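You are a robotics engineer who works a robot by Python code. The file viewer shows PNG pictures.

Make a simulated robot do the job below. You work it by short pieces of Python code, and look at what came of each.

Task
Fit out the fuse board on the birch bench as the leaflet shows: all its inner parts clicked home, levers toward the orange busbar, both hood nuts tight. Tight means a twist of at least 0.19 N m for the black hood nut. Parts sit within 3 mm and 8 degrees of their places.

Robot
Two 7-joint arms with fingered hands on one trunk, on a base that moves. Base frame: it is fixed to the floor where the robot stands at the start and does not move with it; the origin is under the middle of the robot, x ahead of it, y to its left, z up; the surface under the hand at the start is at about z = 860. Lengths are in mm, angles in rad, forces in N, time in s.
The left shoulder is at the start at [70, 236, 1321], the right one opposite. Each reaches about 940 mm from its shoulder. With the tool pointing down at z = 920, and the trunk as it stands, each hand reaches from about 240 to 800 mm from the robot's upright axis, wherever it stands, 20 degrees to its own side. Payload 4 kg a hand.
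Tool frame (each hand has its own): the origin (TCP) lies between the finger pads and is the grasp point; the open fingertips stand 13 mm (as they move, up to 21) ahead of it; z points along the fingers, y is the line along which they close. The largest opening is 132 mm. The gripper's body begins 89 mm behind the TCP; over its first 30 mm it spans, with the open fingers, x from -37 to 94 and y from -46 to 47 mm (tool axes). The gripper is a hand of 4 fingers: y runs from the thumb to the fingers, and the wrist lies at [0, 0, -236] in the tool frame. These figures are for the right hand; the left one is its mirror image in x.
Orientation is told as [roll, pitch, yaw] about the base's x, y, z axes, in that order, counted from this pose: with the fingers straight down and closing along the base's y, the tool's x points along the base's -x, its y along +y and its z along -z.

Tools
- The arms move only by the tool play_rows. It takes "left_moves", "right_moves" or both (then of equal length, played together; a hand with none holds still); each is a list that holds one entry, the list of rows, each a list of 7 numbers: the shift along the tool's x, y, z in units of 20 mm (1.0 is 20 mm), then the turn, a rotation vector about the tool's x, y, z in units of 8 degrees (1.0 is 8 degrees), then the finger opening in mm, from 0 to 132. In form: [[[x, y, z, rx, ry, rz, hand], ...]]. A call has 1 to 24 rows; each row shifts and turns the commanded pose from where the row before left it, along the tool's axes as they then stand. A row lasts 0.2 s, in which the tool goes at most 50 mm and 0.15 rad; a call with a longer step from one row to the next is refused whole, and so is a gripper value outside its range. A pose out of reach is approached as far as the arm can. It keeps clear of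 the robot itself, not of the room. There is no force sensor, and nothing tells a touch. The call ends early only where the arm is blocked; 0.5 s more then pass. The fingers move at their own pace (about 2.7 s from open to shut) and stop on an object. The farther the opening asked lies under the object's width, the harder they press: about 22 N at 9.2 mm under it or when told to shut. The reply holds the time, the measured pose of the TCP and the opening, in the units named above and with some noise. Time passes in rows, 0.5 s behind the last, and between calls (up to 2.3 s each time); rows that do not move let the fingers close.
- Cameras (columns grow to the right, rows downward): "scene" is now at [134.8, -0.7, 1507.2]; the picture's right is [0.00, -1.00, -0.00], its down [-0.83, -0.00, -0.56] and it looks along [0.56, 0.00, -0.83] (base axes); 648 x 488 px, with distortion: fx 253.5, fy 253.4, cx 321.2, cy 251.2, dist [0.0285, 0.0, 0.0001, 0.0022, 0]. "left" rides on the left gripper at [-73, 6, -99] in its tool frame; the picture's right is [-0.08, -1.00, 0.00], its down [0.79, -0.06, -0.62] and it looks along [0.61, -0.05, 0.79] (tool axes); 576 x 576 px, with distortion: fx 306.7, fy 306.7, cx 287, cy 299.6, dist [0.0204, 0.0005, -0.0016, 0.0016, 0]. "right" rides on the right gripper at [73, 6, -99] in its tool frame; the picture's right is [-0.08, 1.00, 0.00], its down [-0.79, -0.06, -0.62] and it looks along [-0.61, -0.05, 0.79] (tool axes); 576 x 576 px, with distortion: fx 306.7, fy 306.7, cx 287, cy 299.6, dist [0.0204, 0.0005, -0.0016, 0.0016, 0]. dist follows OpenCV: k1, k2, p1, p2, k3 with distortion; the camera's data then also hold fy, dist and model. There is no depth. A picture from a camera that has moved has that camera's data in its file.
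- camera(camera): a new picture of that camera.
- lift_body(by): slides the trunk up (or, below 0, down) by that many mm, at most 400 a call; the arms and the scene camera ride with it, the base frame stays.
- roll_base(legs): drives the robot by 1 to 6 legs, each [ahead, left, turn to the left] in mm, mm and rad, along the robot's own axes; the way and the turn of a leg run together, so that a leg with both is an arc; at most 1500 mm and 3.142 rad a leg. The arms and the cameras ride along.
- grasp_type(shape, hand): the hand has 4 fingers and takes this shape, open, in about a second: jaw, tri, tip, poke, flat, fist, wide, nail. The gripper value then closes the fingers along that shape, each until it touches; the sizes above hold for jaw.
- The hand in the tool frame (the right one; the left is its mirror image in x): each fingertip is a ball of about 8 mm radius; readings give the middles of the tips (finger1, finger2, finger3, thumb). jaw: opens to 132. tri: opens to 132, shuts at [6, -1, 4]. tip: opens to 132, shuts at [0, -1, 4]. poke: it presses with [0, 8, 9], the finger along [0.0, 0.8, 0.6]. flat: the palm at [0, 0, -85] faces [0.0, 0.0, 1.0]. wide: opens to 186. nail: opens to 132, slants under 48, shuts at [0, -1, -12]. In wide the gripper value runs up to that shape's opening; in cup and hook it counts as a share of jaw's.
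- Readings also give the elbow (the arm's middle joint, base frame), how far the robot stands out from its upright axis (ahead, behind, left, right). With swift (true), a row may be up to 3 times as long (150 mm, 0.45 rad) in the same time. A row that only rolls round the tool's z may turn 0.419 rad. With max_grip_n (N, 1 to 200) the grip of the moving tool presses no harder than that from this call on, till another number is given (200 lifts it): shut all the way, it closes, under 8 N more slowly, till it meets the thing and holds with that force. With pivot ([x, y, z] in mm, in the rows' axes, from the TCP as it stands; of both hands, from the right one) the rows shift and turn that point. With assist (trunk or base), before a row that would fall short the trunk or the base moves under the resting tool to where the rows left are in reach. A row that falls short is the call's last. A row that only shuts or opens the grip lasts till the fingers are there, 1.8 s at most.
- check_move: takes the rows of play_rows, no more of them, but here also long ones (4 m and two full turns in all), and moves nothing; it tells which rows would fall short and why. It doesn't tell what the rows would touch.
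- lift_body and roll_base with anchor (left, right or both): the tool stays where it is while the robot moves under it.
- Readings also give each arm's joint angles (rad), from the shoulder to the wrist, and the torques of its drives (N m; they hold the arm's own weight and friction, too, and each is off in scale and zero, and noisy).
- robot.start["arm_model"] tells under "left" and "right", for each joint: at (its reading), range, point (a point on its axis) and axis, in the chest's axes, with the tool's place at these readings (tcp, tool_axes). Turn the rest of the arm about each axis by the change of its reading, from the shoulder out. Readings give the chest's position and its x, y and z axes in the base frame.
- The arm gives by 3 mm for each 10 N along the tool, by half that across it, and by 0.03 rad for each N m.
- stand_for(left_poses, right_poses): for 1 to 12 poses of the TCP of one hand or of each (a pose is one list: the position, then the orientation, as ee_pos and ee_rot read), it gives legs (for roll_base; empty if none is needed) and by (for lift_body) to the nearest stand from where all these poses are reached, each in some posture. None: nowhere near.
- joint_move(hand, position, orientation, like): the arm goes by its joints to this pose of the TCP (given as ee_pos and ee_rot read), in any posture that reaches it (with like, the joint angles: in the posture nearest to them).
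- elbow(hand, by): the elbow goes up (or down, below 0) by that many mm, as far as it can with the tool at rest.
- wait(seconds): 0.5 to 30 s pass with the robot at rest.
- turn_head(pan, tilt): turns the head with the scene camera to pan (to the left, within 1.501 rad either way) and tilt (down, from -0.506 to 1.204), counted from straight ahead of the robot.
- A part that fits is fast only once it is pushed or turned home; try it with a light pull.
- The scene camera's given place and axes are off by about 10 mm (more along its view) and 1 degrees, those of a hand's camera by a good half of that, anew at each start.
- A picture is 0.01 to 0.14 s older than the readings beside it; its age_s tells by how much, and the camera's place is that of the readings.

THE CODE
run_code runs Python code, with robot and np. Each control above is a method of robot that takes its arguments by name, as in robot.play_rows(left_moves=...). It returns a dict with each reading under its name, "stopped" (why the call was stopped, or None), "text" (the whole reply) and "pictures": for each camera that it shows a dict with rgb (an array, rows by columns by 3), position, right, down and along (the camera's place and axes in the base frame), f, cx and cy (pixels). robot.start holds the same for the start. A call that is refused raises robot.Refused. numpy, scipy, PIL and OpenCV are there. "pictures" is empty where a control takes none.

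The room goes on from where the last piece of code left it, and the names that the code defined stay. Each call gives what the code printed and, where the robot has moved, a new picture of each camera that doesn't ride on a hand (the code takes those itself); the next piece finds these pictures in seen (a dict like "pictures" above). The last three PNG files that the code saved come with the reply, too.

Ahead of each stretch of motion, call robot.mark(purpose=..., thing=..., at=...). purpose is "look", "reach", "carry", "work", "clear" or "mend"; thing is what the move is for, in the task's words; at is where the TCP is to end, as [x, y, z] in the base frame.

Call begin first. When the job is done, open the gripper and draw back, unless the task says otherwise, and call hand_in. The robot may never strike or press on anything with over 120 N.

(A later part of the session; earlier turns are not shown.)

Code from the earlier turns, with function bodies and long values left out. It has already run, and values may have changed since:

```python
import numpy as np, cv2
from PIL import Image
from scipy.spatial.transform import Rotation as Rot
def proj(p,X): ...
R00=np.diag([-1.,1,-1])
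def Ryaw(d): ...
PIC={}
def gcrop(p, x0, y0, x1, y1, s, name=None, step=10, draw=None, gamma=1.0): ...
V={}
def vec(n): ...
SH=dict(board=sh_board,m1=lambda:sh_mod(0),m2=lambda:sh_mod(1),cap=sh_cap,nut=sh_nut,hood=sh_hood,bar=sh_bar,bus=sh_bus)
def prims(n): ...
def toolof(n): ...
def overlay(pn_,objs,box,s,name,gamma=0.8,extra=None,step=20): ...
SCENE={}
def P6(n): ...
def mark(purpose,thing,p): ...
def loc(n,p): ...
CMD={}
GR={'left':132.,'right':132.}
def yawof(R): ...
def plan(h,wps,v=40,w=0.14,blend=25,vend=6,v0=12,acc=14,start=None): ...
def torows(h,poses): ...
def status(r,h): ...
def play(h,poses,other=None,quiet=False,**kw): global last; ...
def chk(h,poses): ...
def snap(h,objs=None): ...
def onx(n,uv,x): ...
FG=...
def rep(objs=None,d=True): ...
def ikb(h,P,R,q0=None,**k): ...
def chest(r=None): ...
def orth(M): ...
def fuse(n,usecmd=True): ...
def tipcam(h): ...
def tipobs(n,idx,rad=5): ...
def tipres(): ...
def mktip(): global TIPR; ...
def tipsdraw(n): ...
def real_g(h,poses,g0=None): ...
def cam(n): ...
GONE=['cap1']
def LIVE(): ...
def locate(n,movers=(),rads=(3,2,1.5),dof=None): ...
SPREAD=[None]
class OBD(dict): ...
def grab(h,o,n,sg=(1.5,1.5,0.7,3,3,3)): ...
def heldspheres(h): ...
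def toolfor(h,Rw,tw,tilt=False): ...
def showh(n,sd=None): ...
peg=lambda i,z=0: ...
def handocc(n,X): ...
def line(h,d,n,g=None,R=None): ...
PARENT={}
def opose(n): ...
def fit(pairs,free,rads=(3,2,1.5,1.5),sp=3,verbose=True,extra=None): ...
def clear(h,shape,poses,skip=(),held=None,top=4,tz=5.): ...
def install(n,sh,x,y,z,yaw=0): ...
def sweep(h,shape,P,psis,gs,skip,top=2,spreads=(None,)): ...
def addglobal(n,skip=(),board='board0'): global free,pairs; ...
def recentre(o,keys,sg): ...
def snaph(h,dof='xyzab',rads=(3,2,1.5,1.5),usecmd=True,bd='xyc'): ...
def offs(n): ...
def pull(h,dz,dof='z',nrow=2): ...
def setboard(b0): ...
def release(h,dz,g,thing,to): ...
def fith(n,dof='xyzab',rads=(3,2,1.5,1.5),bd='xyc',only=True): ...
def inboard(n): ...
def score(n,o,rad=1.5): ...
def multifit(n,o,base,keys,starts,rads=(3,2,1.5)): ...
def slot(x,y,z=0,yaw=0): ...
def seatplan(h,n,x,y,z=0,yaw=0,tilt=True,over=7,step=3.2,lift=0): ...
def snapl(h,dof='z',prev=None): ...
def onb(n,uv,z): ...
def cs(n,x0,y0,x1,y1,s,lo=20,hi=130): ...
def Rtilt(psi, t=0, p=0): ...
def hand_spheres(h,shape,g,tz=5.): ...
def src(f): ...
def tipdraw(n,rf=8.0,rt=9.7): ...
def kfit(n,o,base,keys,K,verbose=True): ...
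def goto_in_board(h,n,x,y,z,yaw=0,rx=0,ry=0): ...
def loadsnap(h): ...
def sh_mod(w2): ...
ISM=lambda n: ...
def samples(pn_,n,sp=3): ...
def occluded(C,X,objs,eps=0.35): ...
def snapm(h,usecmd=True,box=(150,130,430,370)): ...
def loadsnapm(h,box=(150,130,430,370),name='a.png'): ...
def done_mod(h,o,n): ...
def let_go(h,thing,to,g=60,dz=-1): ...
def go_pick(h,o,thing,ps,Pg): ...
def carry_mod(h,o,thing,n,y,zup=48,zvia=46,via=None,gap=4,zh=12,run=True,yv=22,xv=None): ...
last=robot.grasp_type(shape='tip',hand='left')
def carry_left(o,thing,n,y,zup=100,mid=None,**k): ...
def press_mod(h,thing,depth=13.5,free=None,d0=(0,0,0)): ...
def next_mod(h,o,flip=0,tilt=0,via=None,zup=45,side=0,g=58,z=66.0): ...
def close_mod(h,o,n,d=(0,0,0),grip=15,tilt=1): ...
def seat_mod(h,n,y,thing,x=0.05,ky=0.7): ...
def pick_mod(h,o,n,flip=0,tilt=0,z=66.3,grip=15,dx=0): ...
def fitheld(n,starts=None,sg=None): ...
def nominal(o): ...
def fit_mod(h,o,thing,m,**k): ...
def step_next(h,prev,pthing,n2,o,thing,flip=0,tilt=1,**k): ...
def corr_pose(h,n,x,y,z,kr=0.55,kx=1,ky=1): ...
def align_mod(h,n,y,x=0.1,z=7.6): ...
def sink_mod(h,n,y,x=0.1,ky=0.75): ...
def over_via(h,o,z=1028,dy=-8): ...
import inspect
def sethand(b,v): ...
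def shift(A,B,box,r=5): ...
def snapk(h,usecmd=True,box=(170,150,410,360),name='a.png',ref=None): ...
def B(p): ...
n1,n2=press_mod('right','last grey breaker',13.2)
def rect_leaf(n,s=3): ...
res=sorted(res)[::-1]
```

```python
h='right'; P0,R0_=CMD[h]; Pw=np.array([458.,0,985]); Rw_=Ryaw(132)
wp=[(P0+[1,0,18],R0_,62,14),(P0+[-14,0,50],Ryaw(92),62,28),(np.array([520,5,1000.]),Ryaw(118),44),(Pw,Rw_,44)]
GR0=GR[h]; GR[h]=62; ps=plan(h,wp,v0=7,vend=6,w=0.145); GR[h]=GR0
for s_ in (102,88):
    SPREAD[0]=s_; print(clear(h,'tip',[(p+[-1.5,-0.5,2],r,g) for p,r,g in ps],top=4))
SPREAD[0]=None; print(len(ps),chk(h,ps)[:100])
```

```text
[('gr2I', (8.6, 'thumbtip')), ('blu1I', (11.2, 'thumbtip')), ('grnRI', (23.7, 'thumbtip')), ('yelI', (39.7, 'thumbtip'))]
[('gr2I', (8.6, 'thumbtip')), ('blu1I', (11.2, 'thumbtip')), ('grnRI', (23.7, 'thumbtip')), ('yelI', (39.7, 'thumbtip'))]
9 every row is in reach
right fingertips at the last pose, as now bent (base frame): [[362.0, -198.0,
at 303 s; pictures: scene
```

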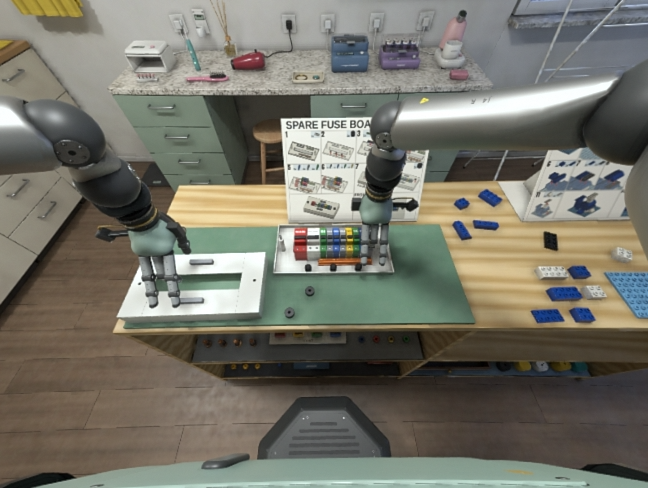

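```python
let_go('right','last grey breaker',Pw,g=62)
play('right',ps)
nS=snap('scene',LIVE()); gcrop(cam(nS),255,205,415,325,7,'a.png',step=0)
nR=snap('right',LIVE()); fuse(nR); Image.fromarray(PIC[nR]['rgb']).resize((1000,1000)).save('b.png')
```

```text
opened 62.2 [[23.1, 93.8, -5.6], [-0.1, 38.8, 5.3], [-22.7, 99.2, -10.1], [-0.1, -41.0, 4.4]]
right t=306.9 stop=None cmd=[458.   0. 985.] yaw=132.0 meas-cmd=[-2.11 -1.51  1.  ] rot(mrad)=[ 2. -4.  4.] grip=44.2 tips=[[23.1, 99.1, -9.8], [-0.6, 30.5, 5.2], [-23.6, 102.3, -11.6], [0.2, -30.4, 3.1]]
   q=[1.902, 0.595, -2.039, 2.264, -1.183, 0.031, -0.688] tau=[13.22, -1.66, 4.76, -0.62, -0.11, -0.02, -0.07] trunk=[-800.0, 140.0]
at 307 s; pictures: scene, a.png, b.png
```

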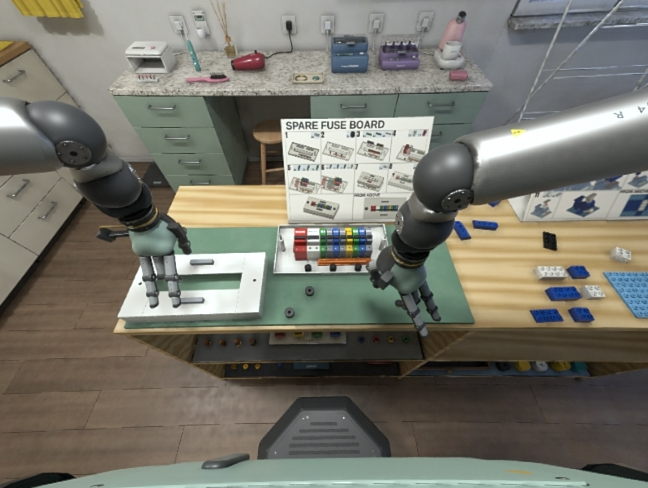

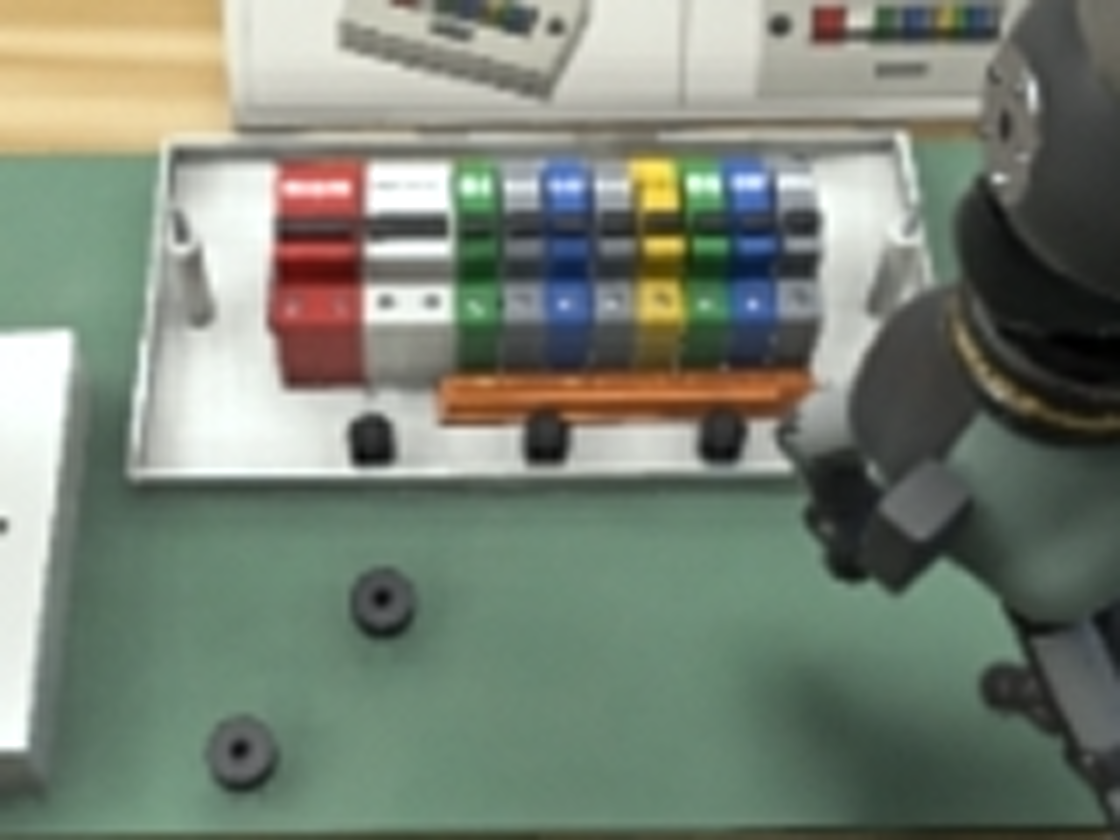

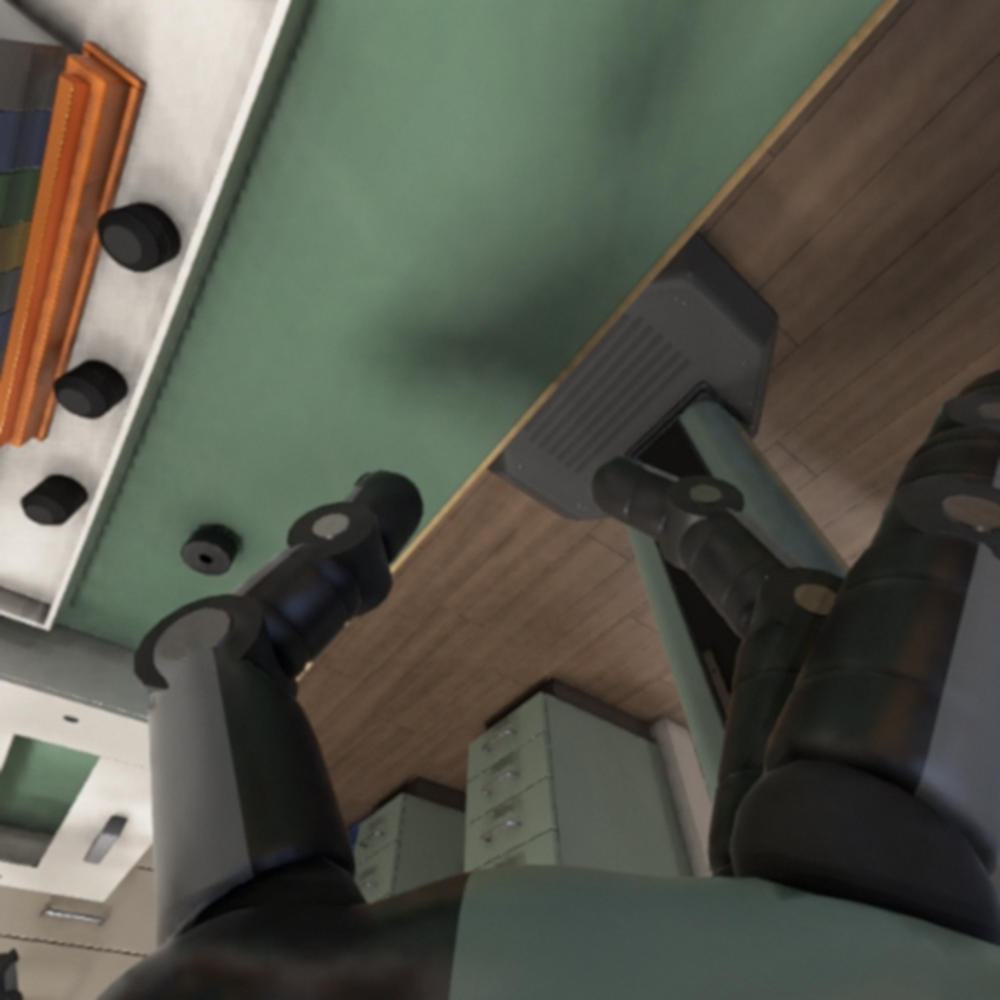

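```python
nL=snap('left',LIVE()); fuse(nL); recentre('hood','xyc',(3,3,2)); locate(nL,['hood'])
overlay(nL,SCENE[nL],(0,0,576,576),2,'a.png',step=0,gamma=0.9)
print(last['left_joint angles'],last['left_fingertips'])
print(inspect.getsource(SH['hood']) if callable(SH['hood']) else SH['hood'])
print({k:round(v,2) for k,v in V.items() if k.startswith('h') and '.' not in k})
```

```text
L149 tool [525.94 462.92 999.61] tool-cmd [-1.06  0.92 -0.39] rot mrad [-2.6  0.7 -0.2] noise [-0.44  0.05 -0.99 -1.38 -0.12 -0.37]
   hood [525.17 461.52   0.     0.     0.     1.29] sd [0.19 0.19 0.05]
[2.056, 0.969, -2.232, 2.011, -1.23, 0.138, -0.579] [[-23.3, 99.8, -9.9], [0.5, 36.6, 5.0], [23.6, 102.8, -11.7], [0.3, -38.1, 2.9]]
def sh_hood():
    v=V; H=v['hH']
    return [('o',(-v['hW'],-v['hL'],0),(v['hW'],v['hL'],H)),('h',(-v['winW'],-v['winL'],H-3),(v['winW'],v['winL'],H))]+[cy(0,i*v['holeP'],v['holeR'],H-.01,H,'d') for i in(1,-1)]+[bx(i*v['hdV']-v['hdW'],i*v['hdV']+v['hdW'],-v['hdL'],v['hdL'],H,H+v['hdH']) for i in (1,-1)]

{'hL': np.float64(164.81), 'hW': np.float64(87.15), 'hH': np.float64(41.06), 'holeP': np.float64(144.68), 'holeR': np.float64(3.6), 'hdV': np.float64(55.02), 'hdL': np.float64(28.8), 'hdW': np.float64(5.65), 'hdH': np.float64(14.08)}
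at 307 s; pictures: a.png
```

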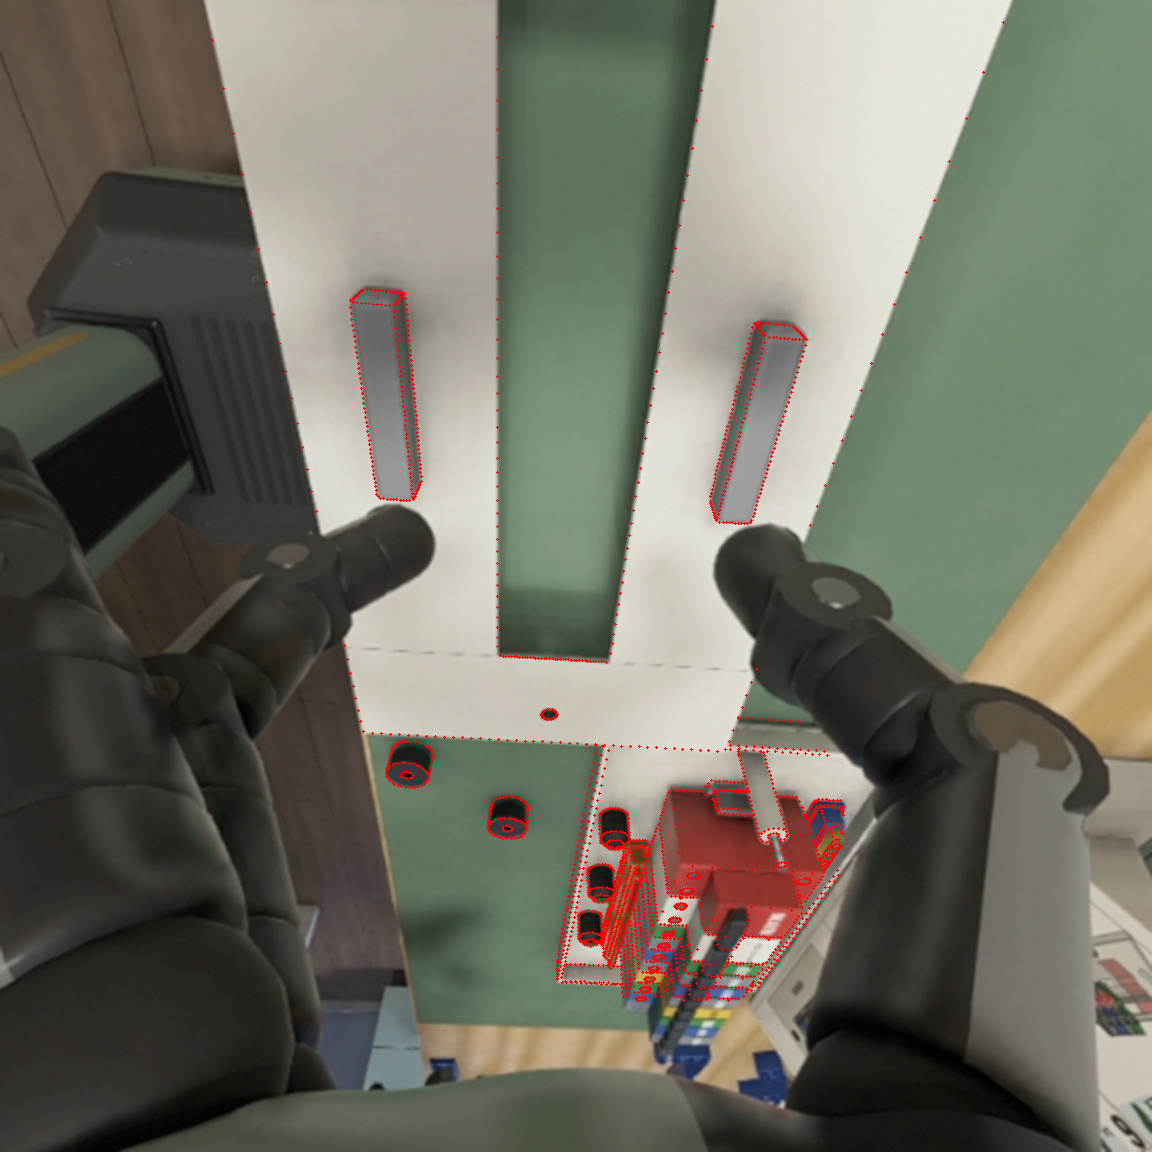

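```python
h='left'; Pg=loc('hood',[0,0,41.06+15.3]); Rg=Ryaw(90+vec('hood')[5]); dPl=np.array([-1.2,0.8,-0.4]); Pc=Pg-dPl
GR0=GR[h]; GR[h]=132
ps=plan(h,[(Pc+[0,0,22],Rg,132,26),(Pc,Rg,132,10)],v0=10,vend=3); GR[h]=GR0
print(len(ps),clear(h,'jaw',[(p+dPl,r,g) for p,r,g in ps],top=3),chk(h,ps)[:60])
mark('reach','hood',Pg)
last=robot.grasp_type(shape='jaw',hand='left'); GR[h]=132; print(last['left_grip_width'],last['left_fingertips'])
play(h,ps)
nL=snap('left',LIVE()); fuse(nL); recentre('hood','xyc',(1,1,0.5)); locate(nL,['hood'])
overlay(nL,SCENE[nL],(0,0,576,576),2,'a.png',step=0,gamma=0.9,extra=tipdraw(nL))
R_,t_=toolof(nL); Rh,th=opose('hood'); print('tips in hood',[(Rh.T@(R_@np.array(q)+t_-th)).round(1) for q in last['left_fingertips']])
```

```text
5 [('hood', (2.3, 'midtip')), ('mat', (43.4, 'midtip')), ('board', (179.4, 'thumbtip'))] every row is in reach
left fingertips at the last pose, as n
130.6 [[-23.0, 74.9, 7.4], [-0.4, 72.1, 5.9], [23.6, 74.9, 5.2], [0.0, -71.2, 4.3]]
left t=309.3 stop=None cmd=[526.37 460.72 927.07] yaw=91.3 meas-cmd=[-1.48  2.61  0.63] rot(mrad)=[-0.  5.  3.] grip=131.7 tips=[[-22.8, 72.9, 8.5], [0.4, 73.7, 4.6], [22.7, 74.2, 4.6], [-0.2, -76.2, 4.4]]
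   q=[1.85, 0.949, -2.213, 1.939, -1.131, 0.009, -0.614] tau=[15.0, -3.02, 8.4, -0.78, 0.06, -0.18, 0.11] trunk=[-800.0, 140.0]
L150 tool [525.18 460.91 926.6 ] tool-cmd [-1.19  0.19 -0.48] rot mrad [1.  4.1 2.9] noise [-0.44 -1.37 -0.59  1.82 -0.26 -0.35]
   hood [524.84 460.77   0.     0.     0.     1.43] sd [0.25 0.22 0.05]
tips in hood [array([-72.6,  22.9,  48.1]), array([-73.4,  -0.3,  52. ]), array([-73.9, -22.6,  52. ]), array([76.5,  0.4, 51.6])]
at 309 s; pictures: scene, a.png
```

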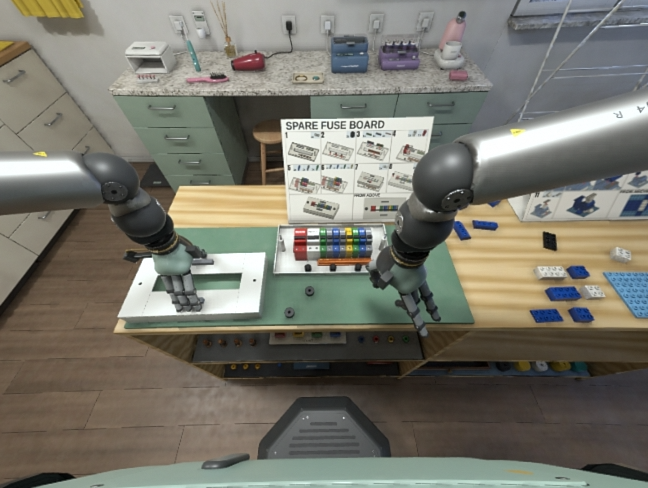

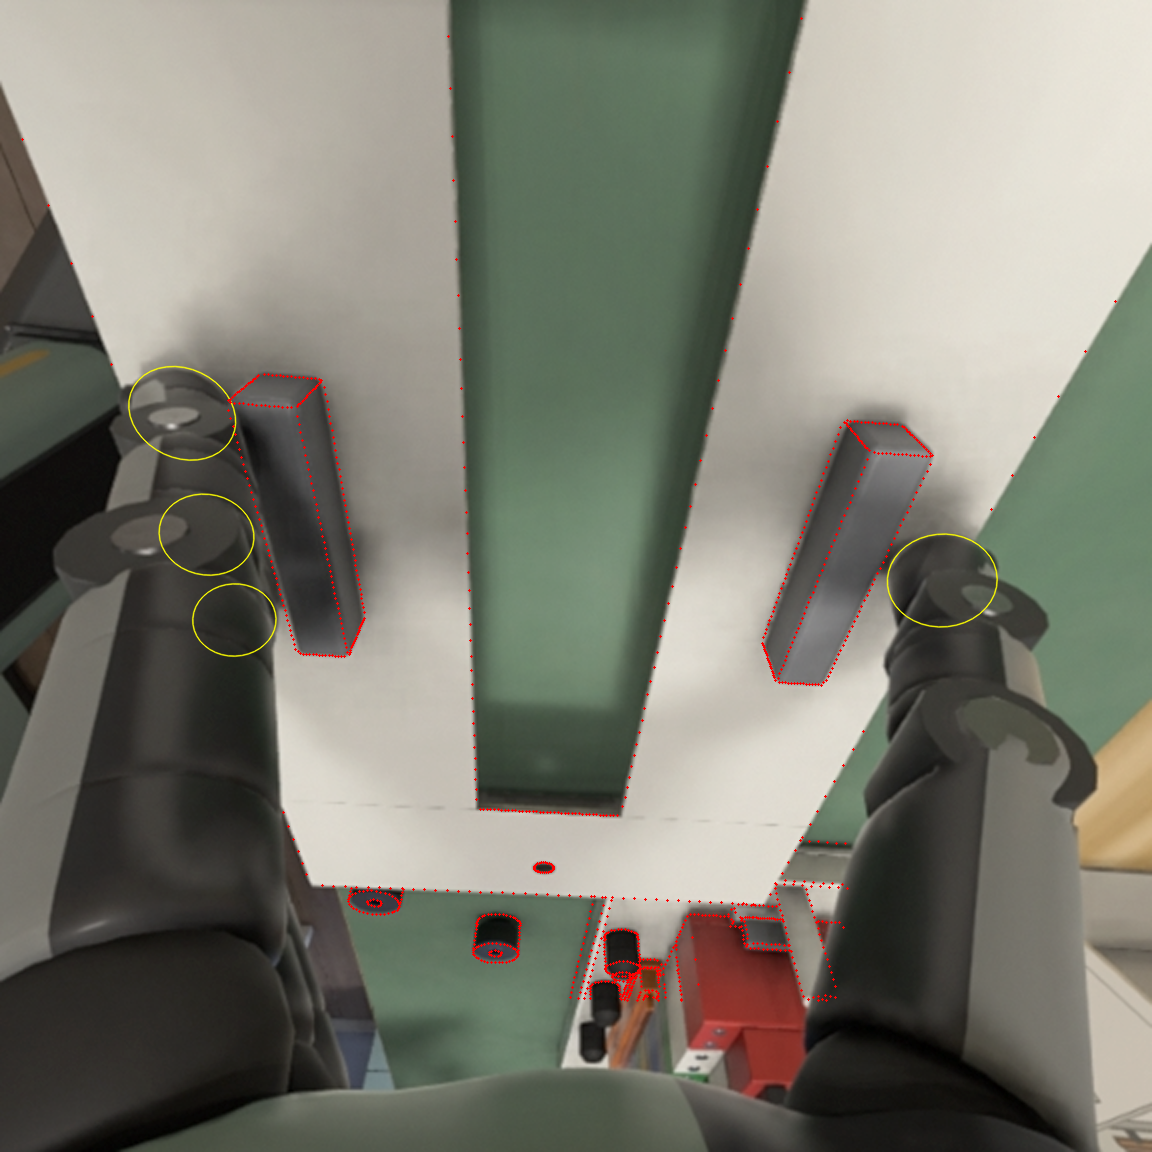

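```python
grab(h,'hood',nL,sg=(3,3,1,2,2,2))
P0,R0_=CMD[h]; play(h,[(P0,R0_,0)],max_grip_n=18)
nH=snap('left',LIVE()); fuse(nH); SCENE[nH].append(f'hoodh@{nH}')
locate_objs=[a for a in SCENE[nH] if '@' not in a]
sd=multifit(nH,f'hoodh@{nH}','hoodh','xyzabc',[{},{'y':1.5},{'y':-1.5},{'y':-3},{'y':3}],rads=(5,3,2,1.5)); showh(nH,sd); print(opose(f'hoodh@{nH}'))
overlay(nH,SCENE[nH],(0,0,576,576),2,'a.png',step=0,gamma=0.9,extra=tipdraw(nH))
```

```text
hoodh [ -0.2    0.11 -56.28  -0.06  -0.23 -90.03]
left t=310.2 stop=None cmd=[526.37 460.72 927.07] yaw=91.3 meas-cmd=[ 0.51  2.31 -0.37] rot(mrad)=[-1.  3.  0.] grip=122.7 tips=[[-23.2, 73.5, 4.9], [-0.2, 69.0, 4.7], [22.5, 68.2, 4.9], [0.4, -69.9, 4.1]]
   q=[1.85, 0.951, -2.213, 1.941, -1.127, 0.003, -0.618] tau=[15.71, -3.02, 9.49, -0.2, -0.05, 0.05, 0.13] trunk=[-800.0, 140.0]
scores [436, 436, 436, 244, 428] hoodh [ -0.16   0.29 -55.11  -0.12   0.11 -90.01] sd [0.05 0.03 0.05 0.03 0.05 0.03]
L151 tool-cmd [-0.26  1.41  0.29] rot mrad [-1.5  2.3  0. ] noise [0. 0. 0. 0. 0. 0.]
  in hand [ -0.16   0.29 -55.11  -0.12   0.11 -90.01] sd [0.05 0.03 0.05 0.03 0.05 0.03] | in board [-120.79  350.24    1.95] [-0.2   0.24  0.96]
(array([[ 1.  , -0.02,  0.  ],
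       [ 0.02,  1.  ,  0.  ],
       [-0.  , -0.  ,  1.  ]]), array([525.71, 461.89, 872.26]))
at 310 s; pictures: scene, a.png
```

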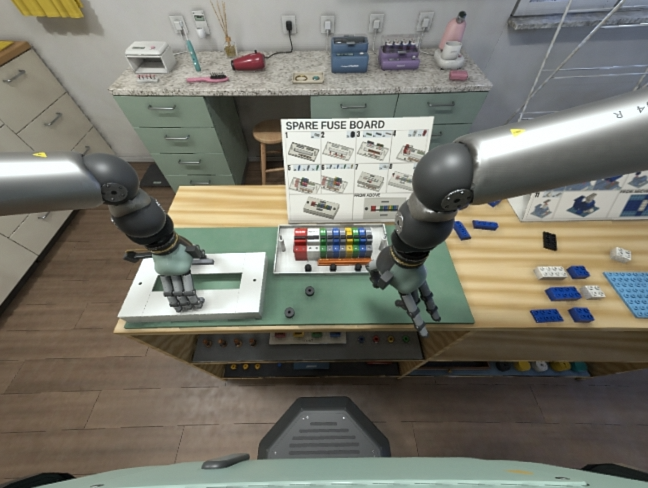

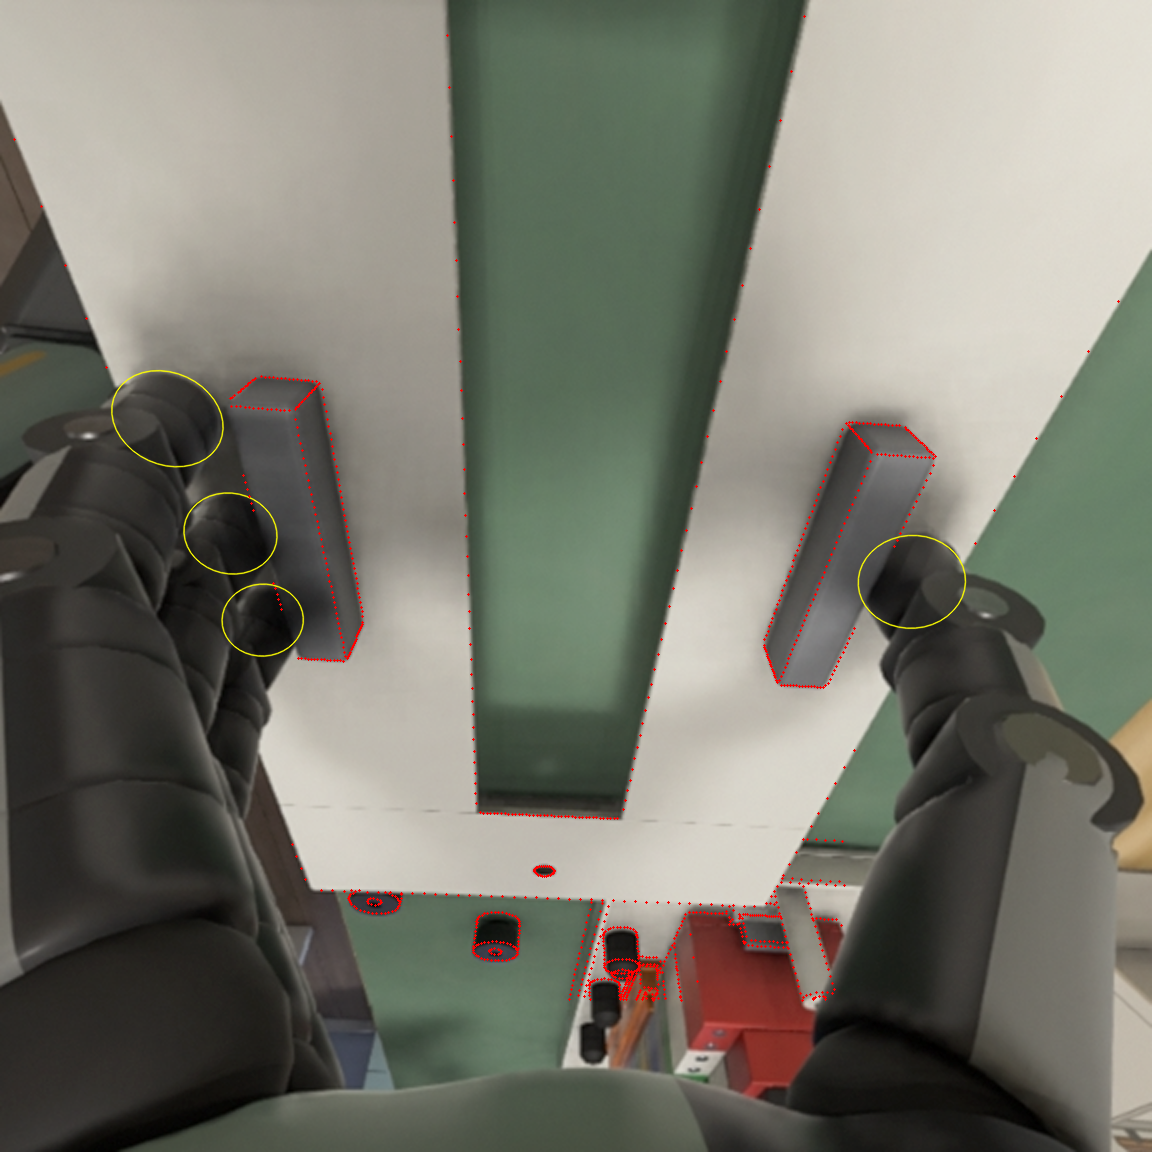

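```python
Rw,tw=slot(0,0,19.67-6.48); Pend,Rend=toolfor(h,Rw,tw); print(Pend,yawof(Rend))
mark('carry','hood',Pend)
P0,R0_=CMD[h]; play(h,[(P0+[0,0,d],R0_,0) for d in (1.5,4,8,13)])
def snaph(name='a.png',starts=None,box=(0,0,576,576),s=2,board=False):
    n=snap('left',LIVE()); fuse(n); SCENE[n].append(f'hoodh@{n}'); recentre('hoodh','xyzabc',(3,3,3,3,3,3))
    sd=multifit(n,f'hoodh@{n}','hoodh','xyzabc',starts or [{},{'y':1.5},{'y':-1.5},{'z':-2},{'z':2},{'a':1},{'a':-1},{'b':1},{'b':-1}],rads=(5,3,2,1.5))
    if board:
        recentre('board','xyc',(2,2,0.5)); objs=[a for a in SCENE[n] if a=='board' or a in PARENT]
        fit([(n,a) for a in objs],P6(n)+['board.x','board.y','board.c'],rads=(4,3,2,1.5),verbose=False); print('board',vec('board'))
    showh(n,sd); overlay(n,SCENE[n],box,s,name,step=0,gamma=0.9,extra=tipdraw(n)); return n
nH=snaph()
```

```text
[648.78 112.5  945.09] 90.33380398626701
left t=311.4 stop=None cmd=[526.37 460.72 940.07] yaw=91.3 meas-cmd=[0.06 2.38 1.23] rot(mrad)=[-3.  3.  0.] grip=121.7 tips=[[-22.9, 68.0, 6.9], [-0.3, 67.2, 5.9], [22.8, 67.4, 4.9], [0.6, -66.9, 4.7]]
   q=[1.876, 0.962, -2.199, 1.958, -1.159, 0.021, -0.609] tau=[15.88, -2.93, 9.72, -0.42, -0.1, 0.08, 0.16] trunk=[-800.0, 140.0]
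scores [430, 430, 429, 430, 430, 429, 430, 430, 430] hoodh [ -0.4    0.98 -55.93  -0.57   0.3  -89.94] sd [0.05 0.03 0.05 0.03 0.05 0.03]
L152 tool-cmd [-0.01  1.27  0.39] rot mrad [-2.3  1.6  0.4] noise [0. 0. 0. 0. 0. 0.]
  in hand [ -0.4    0.98 -55.93  -0.57   0.3  -89.94] sd [0.05 0.03 0.05 0.03 0.05 0.03] | in board [-121.2   349.8    14.23] [-0.71  0.4   1.04]
at 311 s; pictures: scene, a.png
```

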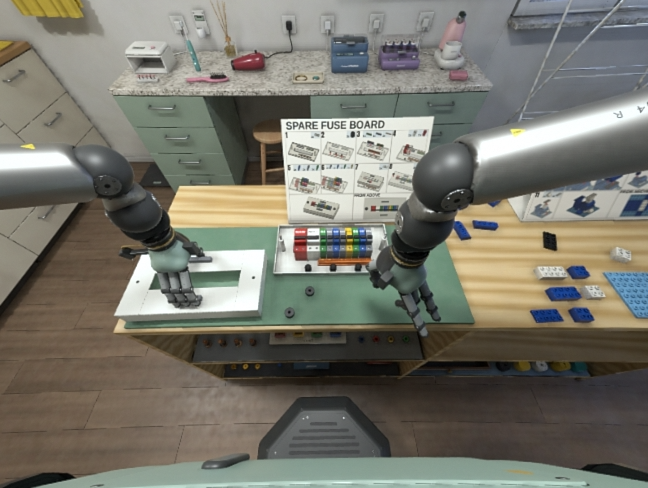

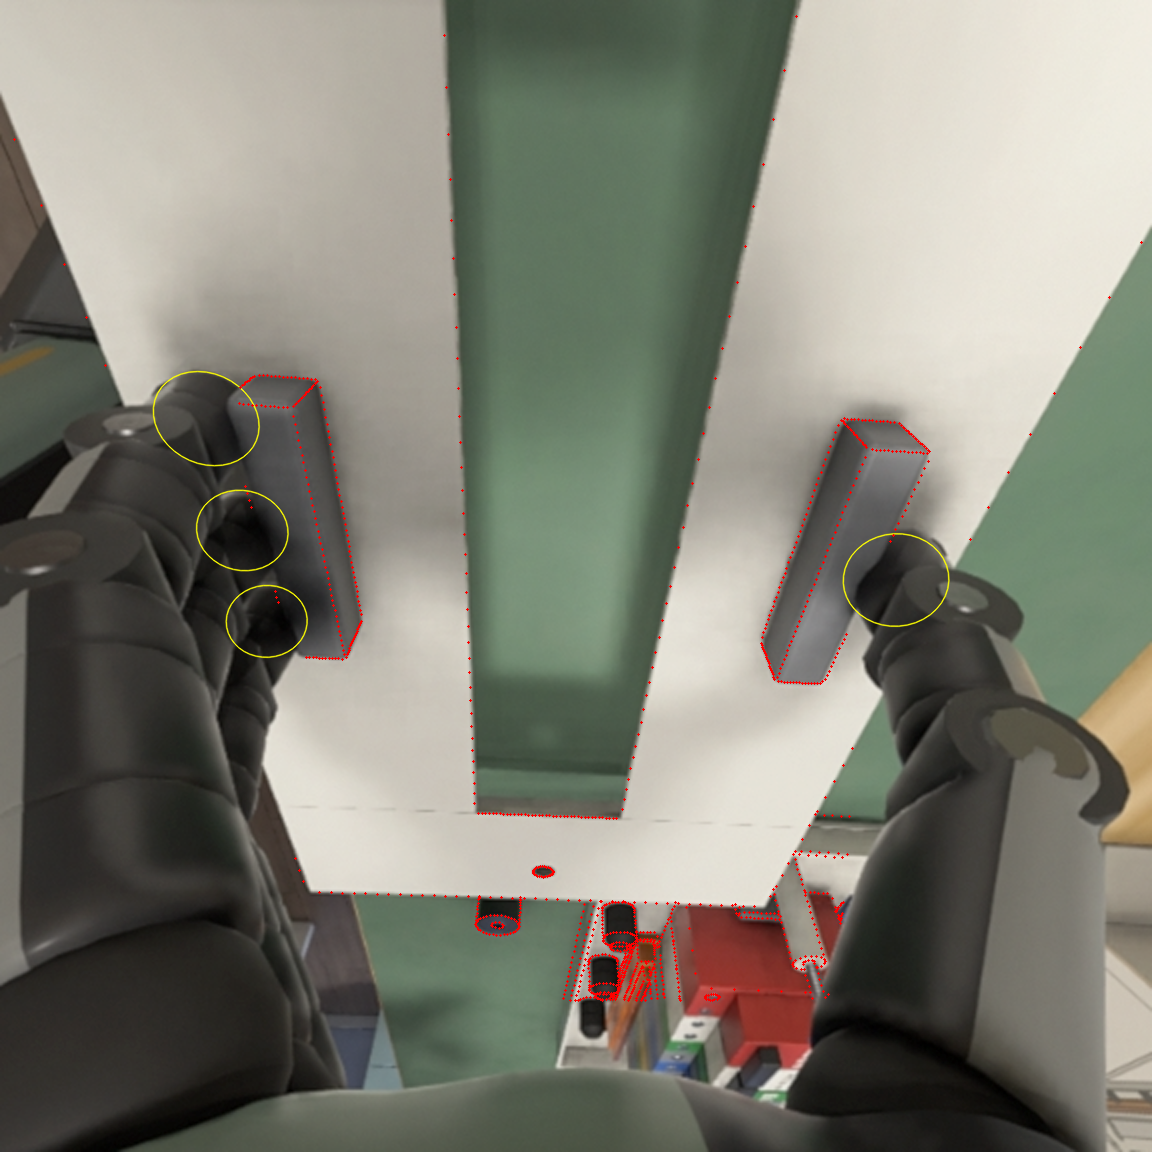

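```python
dPl=np.array([-1.0,0.8,-0.2])
Rw,tw=slot(0,0,50.5-6.48); Ph,Rh=toolfor(h,Rw,tw,True); P0,R0_=CMD[h]; Pc=Ph-dPl
wp=[(P0+[1,-1,45],R0_,0,24),(P0+[14,-22,88],R0_,0,30),(np.array([618,270,1030.]),Rh,0,40),(np.r_[Pc[:2]+[-1,3],1029.],Rh,0,34),(Pc+[0,0,22],Rh,0,16),(Pc,Rh,0,10)]
ps=plan(h,wp,v0=8,vend=4,acc=9); 
# hood shell points
ty_,lo_,hi_=prims('hood'); W_,L_,H_=87.15,164.81,41.06
e=[(x,y,z) for z in (0,20,H_) for x in np.linspace(-W_,W_,36) for y in (-L_,L_,-L_+3.2,L_-3.2)]+[(x,y,z) for z in (0,20,H_) for y in np.linspace(-L_,L_,67) for x in (-W_,W_,-W_+3.2,W_-3.2)]
e+=[(x,y,H_-3) for y in np.linspace(-109.1,109.1,80) for x in (-23.8,23.8)]+[(x,y,H_-3) for x in np.linspace(-23.8,23.8,20) for y in (-109.1,109.1)]
HP=np.array(e); v_=vec('hoodh'); hs=np.c_[(HP@Rot.from_euler('xyz',v_[3:],degrees=True).as_matrix().T+v_[:3])@R00,np.zeros(len(HP))]
print(len(ps))
Sr,_=hand_spheres('right','tip',44); Xr=Sr[:,:3]@CMD['right'][1].T+CMD['right'][0]
for p,r,g in ps:
    X=hs[:,:3]@r.T+p+dPl; dr=(np.linalg.norm(X[:,None]-Xr[None],axis=2)-Sr[:,3]).min()
    print(p,clear(h,'jaw',[(p+dPl,r,122)],held=hs,top=2),round(dr))
print(chk(h,ps)[:80])
```

```text
19
[526.63 460.46 951.75] [('board', (21.1, 'held')), ('mat', (23.2, 'held'))] 263
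[527.2  459.8  971.48] [('board', (33.0, 'held')), ('mat', (42.9, 'held'))] 257
[530.52 454.61 994.23] [('board', (39.3, 'held')), ('mat', (65.7, 'held'))] 247
[ 538.16  441.84 1018.07] [('board', (33.2, 'held')), ('mainI', (62.3, 'held'))] 230
[ 550.56  416.57 1028.32] [('board', (29.0, 'held')), ('mainI', (40.1, 'held'))] 204
[ 566.13  382.74 1028.71] [('mainI', (17.5, 'held')), ('board', (28.3, 'held'))] 171
[ 582.03  348.17 1029.11] [('mainI', (17.6, 'held')), ('rcdI', (17.8, 'held'))] 136
[ 597.94  313.61 1029.5 ] [('rcdI', (17.7, 'held')), ('grnLI', (18.2, 'held'))] 103
[ 613.15  279.38 1029.86] [('gr3I', (17.8, 'held')), ('blu2I', (18.7, 'held'))] 73
[ 622.4   247.97 1029.86] [('gr1I', (17.7, 'held')), ('blu2I', (19.9, 'held'))] 50
[ 628.76  216.26 1029.65] [('grnRI', (17.5, 'held')), ('yelI', (18.2, 'held'))] 36
[ 635.12  184.55 1029.45] [('blu1I', (17.3, 'held')), ('gr2I', (17.3, 'held'))] 39
[ 641.36  153.37 1029.25] [('gr2I', (22.0, 'held')), ('board', (34.5, 'held'))] 45
[ 646.34  128.59 1028.35] [('board', (27.4, 'held')), ('gr2I', (41.9, 'held'))] 50
[ 649.32  114.27 1020.03] [('board', (22.2, 'held')), ('gr2I', (45.9, 'held'))] 55
[ 649.94  112.07 1005.09] [('board', (14.2, 'held')), ('gr2I', (31.1, 'held'))] 62
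[650.15 111.45 993.97] [('board', (13.0, 'held')), ('gr2I', (20.1, 'held'))] 67
[650.17 111.38 984.45] [('board', (10.0, 'held')), ('mainI', (10.9, 'held'))] 71
[650.17 111.38 976.94] [('gr2I', (4.4, 'held')), ('mainI', (4.6, 'held'))] 73
every row is in reach
left fingertips at the last pose, as now bent (base frame)
at 311 s; pictures: scene
```

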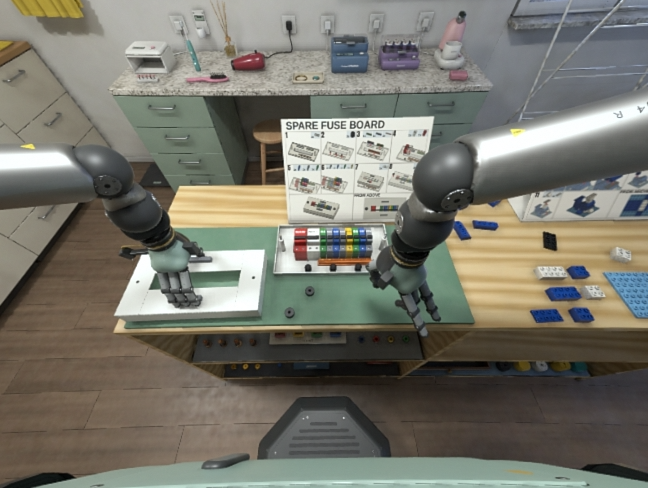

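```python
play(h,ps); nH=snaph(board=True)
```

```text
left t=316.4 stop=None cmd=[650.17 111.38 976.94] yaw=90.3 meas-cmd=[0.71 1.7  0.36] rot(mrad)=[1. 3. 5.] grip=121.3 tips=[[-22.9, 68.0, 6.9], [-0.3, 67.2, 5.9], [22.8, 67.4, 4.9], [0.6, -66.9, 4.7]]
   q=[1.789, -0.075, -2.075, 1.166, -1.175, 0.389, -0.305] tau=[21.54, 2.12, 8.41, -3.11, 0.09, -0.07, 0.15] trunk=[-800.0, 140.0]
scores [395, 397, 397, 396, 395, 395, 395, 395, 395] hoodh [ -0.     0.64 -56.09  -0.22   0.14 -89.83] sd [0.05 0.04 0.06 0.03 0.05 0.03]
board [647.98 110.82   0.     0.     0.     0.35]
L153 tool-cmd [ 0.29  1.1  -0.03] rot mrad [-2.6  1.   3.7] noise [ 0.05  0.16 -0.42 -2.43 -0.84  0.01]
  in hand [ -0.     0.64 -56.09  -0.22   0.14 -89.83] sd [0.05 0.04 0.06 0.03 0.05 0.03] | in board [ 2.09  2.06 50.51] [ 0.2  -0.11  0.3 ]
at 316 s; pictures: scene, a.png
```

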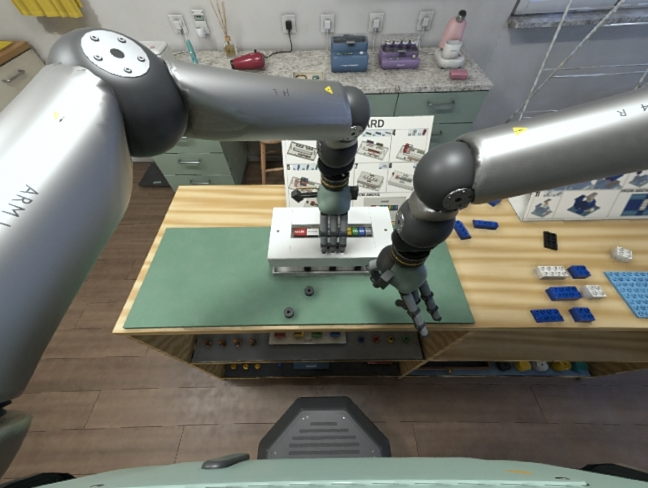

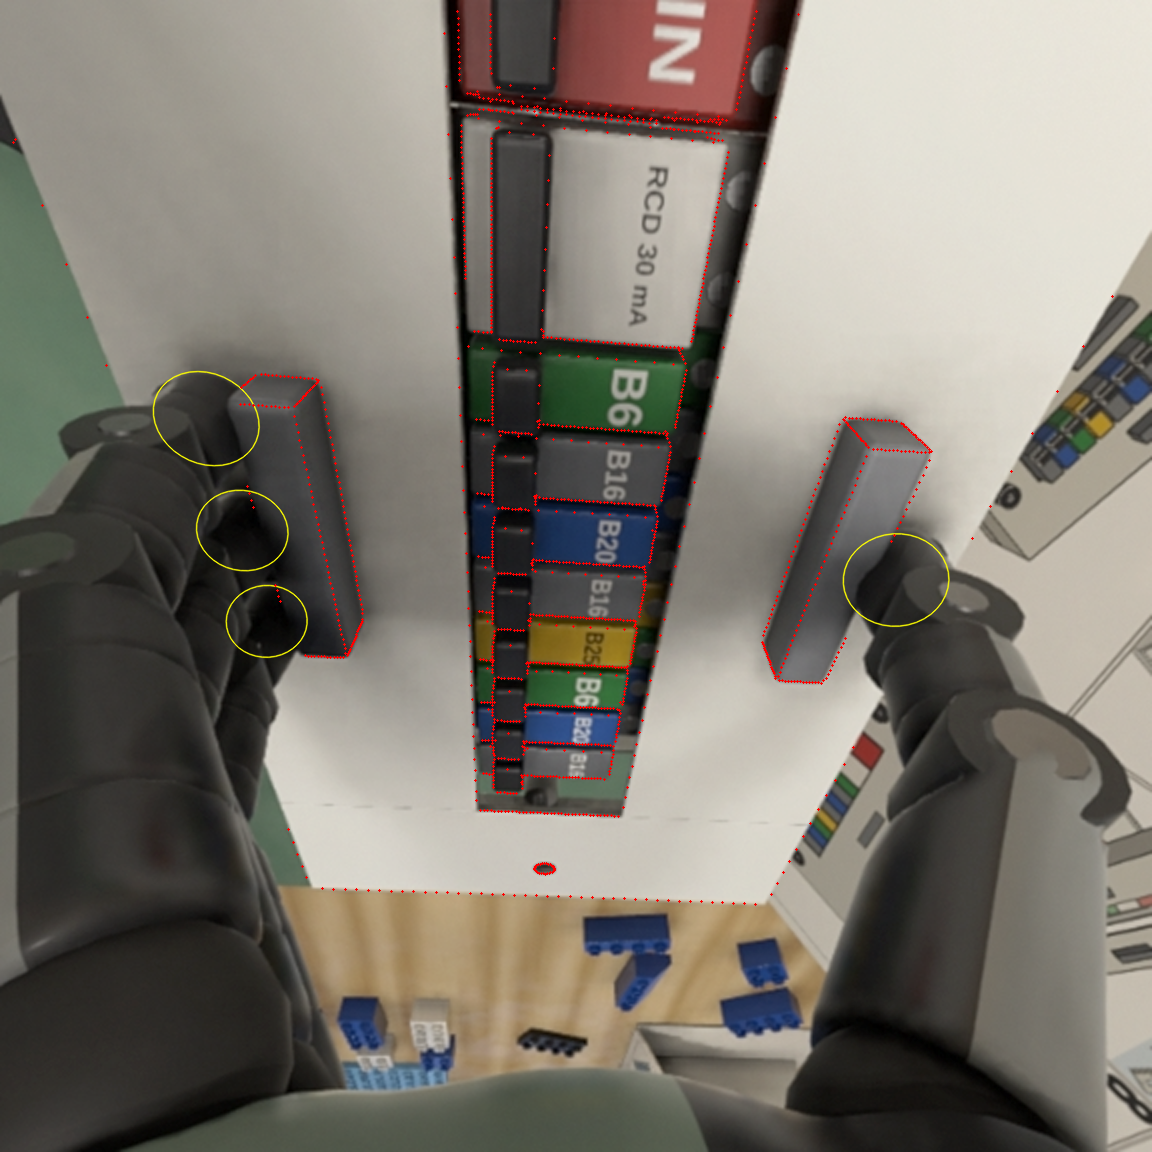

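```python
P1,R1=goto_in_board(h,nH,0.1,0.15,42.8-6.48,yaw=0.1,rx=0.08,ry=-0.05); P0=CMD[h][0]; d=P1-P0
play(h,[(P0+d*[0.5,0.5,0.15],R1,0),(P0+d*[0.9,0.9,0.45],R1,0),(P0+d*[1,1,0.8],R1,0),(P1,R1,0)]); nH=snaph(board=True,starts=[{},{'z':-1},{'z':1}],box=(160,0,460,480),s=2.6)
```

```text
shift [-1.92 -1.81 -7.71] turn deg [-0.12  0.06 -0.2 ]
left t=317.6 stop=None cmd=[648.25 109.57 969.24] yaw=90.1 meas-cmd=[0.01 0.88 0.46] rot(mrad)=[ 4.  1. -1.] grip=121.0 tips=[[-22.9, 68.0, 6.9], [-0.4, 65.8, 5.8], [23.8, 66.3, 5.9], [-0.7, -68.7, 4.7]]
   q=[1.775, -0.08, -2.079, 1.164, -1.166, 0.379, -0.309] tau=[21.95, 1.6, 8.19, -3.67, 0.08, 0.05, 0.1] trunk=[-800.0, 140.0]
scores [417, 417, 417] hoodh [  0.03  -0.04 -56.14  -0.19  -0.01 -89.8 ] sd [0.05 0.04 0.05 0.03 0.05 0.03]
board [648.22 111.1    0.     0.     0.     0.36]
L154 tool-cmd [-0.02  1.09 -0.01] rot mrad [ 4.8  0.9 -2. ] noise [-0.03 -0.03  0.08  0.97  0.06 -0.01]
  in hand [  0.03  -0.04 -56.14  -0.19  -0.01 -89.8 ] sd [0.05 0.04 0.05 0.03 0.05 0.03] | in board [ 0.25  0.3  42.78] [ 0.53 -0.21 -0.21]
at 318 s; pictures: scene, a.png
```

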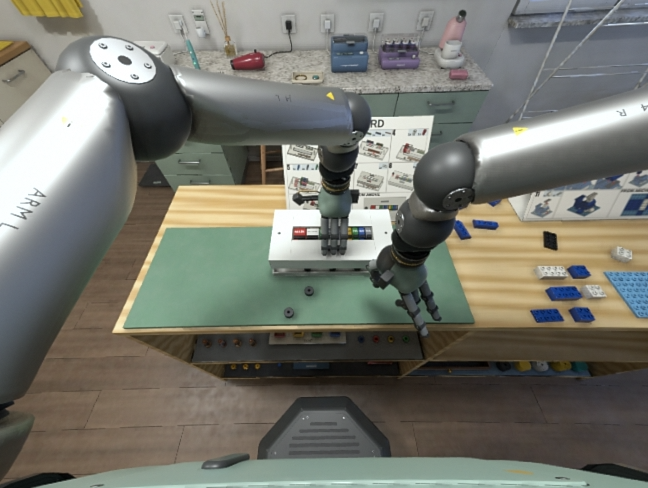

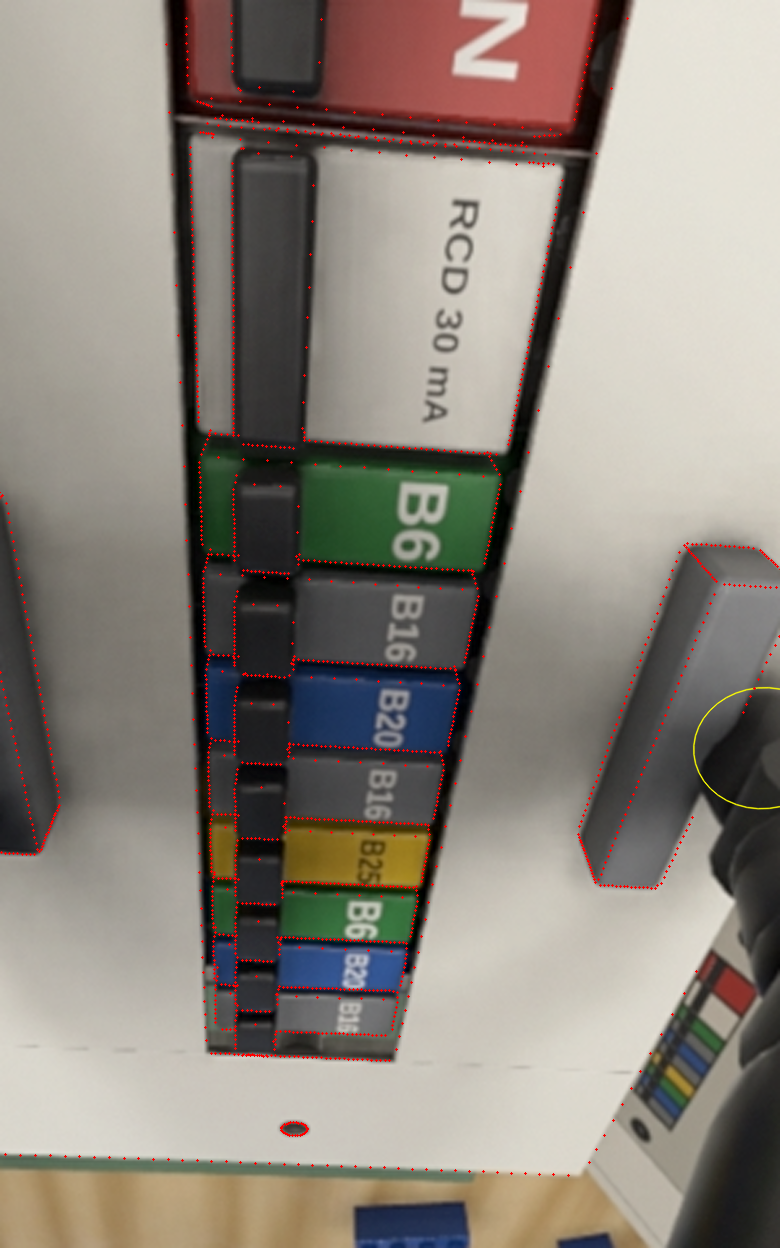

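```python
Rb_=opose('board')[0]; Ro,to=opose('hoodh@'+nH); P0,R0_=CMD[h]; Rt_,Pt_=toolof(nH)
dR=Rb_@Rot.from_euler('xyz',[-0.25,0.08,0.11],degrees=True).as_matrix()@Rb_.T; c_=to+Ro@[0,0,39.5]
P1=P0+(dR@(Pt_-c_)-(Pt_-c_))+[-0.05,0.03,-11]; R1=dR@R0_; d=P1-P0; print(d)
play(h,[(P0+d*[1,1,k],R1,0) for k in (0.15,0.38,0.62,0.83,1)]); nH=snaph(board=True,starts=[{},{'z':-1},{'z':1},{'z':3}],box=(160,0,460,480),s=2.6)
```

```text
[ -0.03   0.1  -11.  ]
left t=319.0 stop=None cmd=[648.22 109.68 958.24] yaw=90.2 meas-cmd=[-1.88  1.85 -1.04] rot(mrad)=[ 0.  2. -3.] grip=121.0 tips=[[-22.9, 68.0, 6.9], [-0.4, 65.8, 5.8], [23.8, 66.3, 5.9], [-0.7, -68.7, 4.7]]
   q=[1.754, -0.075, -2.082, 1.164, -1.15, 0.363, -0.307] tau=[22.54, 1.45, 8.48, -3.13, -0.05, -0.06, 0.1] trunk=[-800.0, 140.0]
scores [335, 335, 335, 332] hoodh [ -0.03  -0.05 -56.14  -0.29   0.01 -89.78] sd [0.05 0.04 0.06 0.03 0.05 0.03]
board [648.06 110.97   0.     0.     0.     0.34]
L155 tool-cmd [-0.96  0.9  -0.87] rot mrad [-1.6 -0.  -3.3] noise [ 0.02  0.01 -0.52 -2.24 -1.12  0.01]
  in hand [ -0.03  -0.05 -56.14  -0.29   0.01 -89.78] sd [0.05 0.04 0.06 0.03 0.05 0.03] | in board [-0.58 -0.31 30.91] [-0.18 -0.16 -0.13]
at 319 s; pictures: scene, a.png
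```

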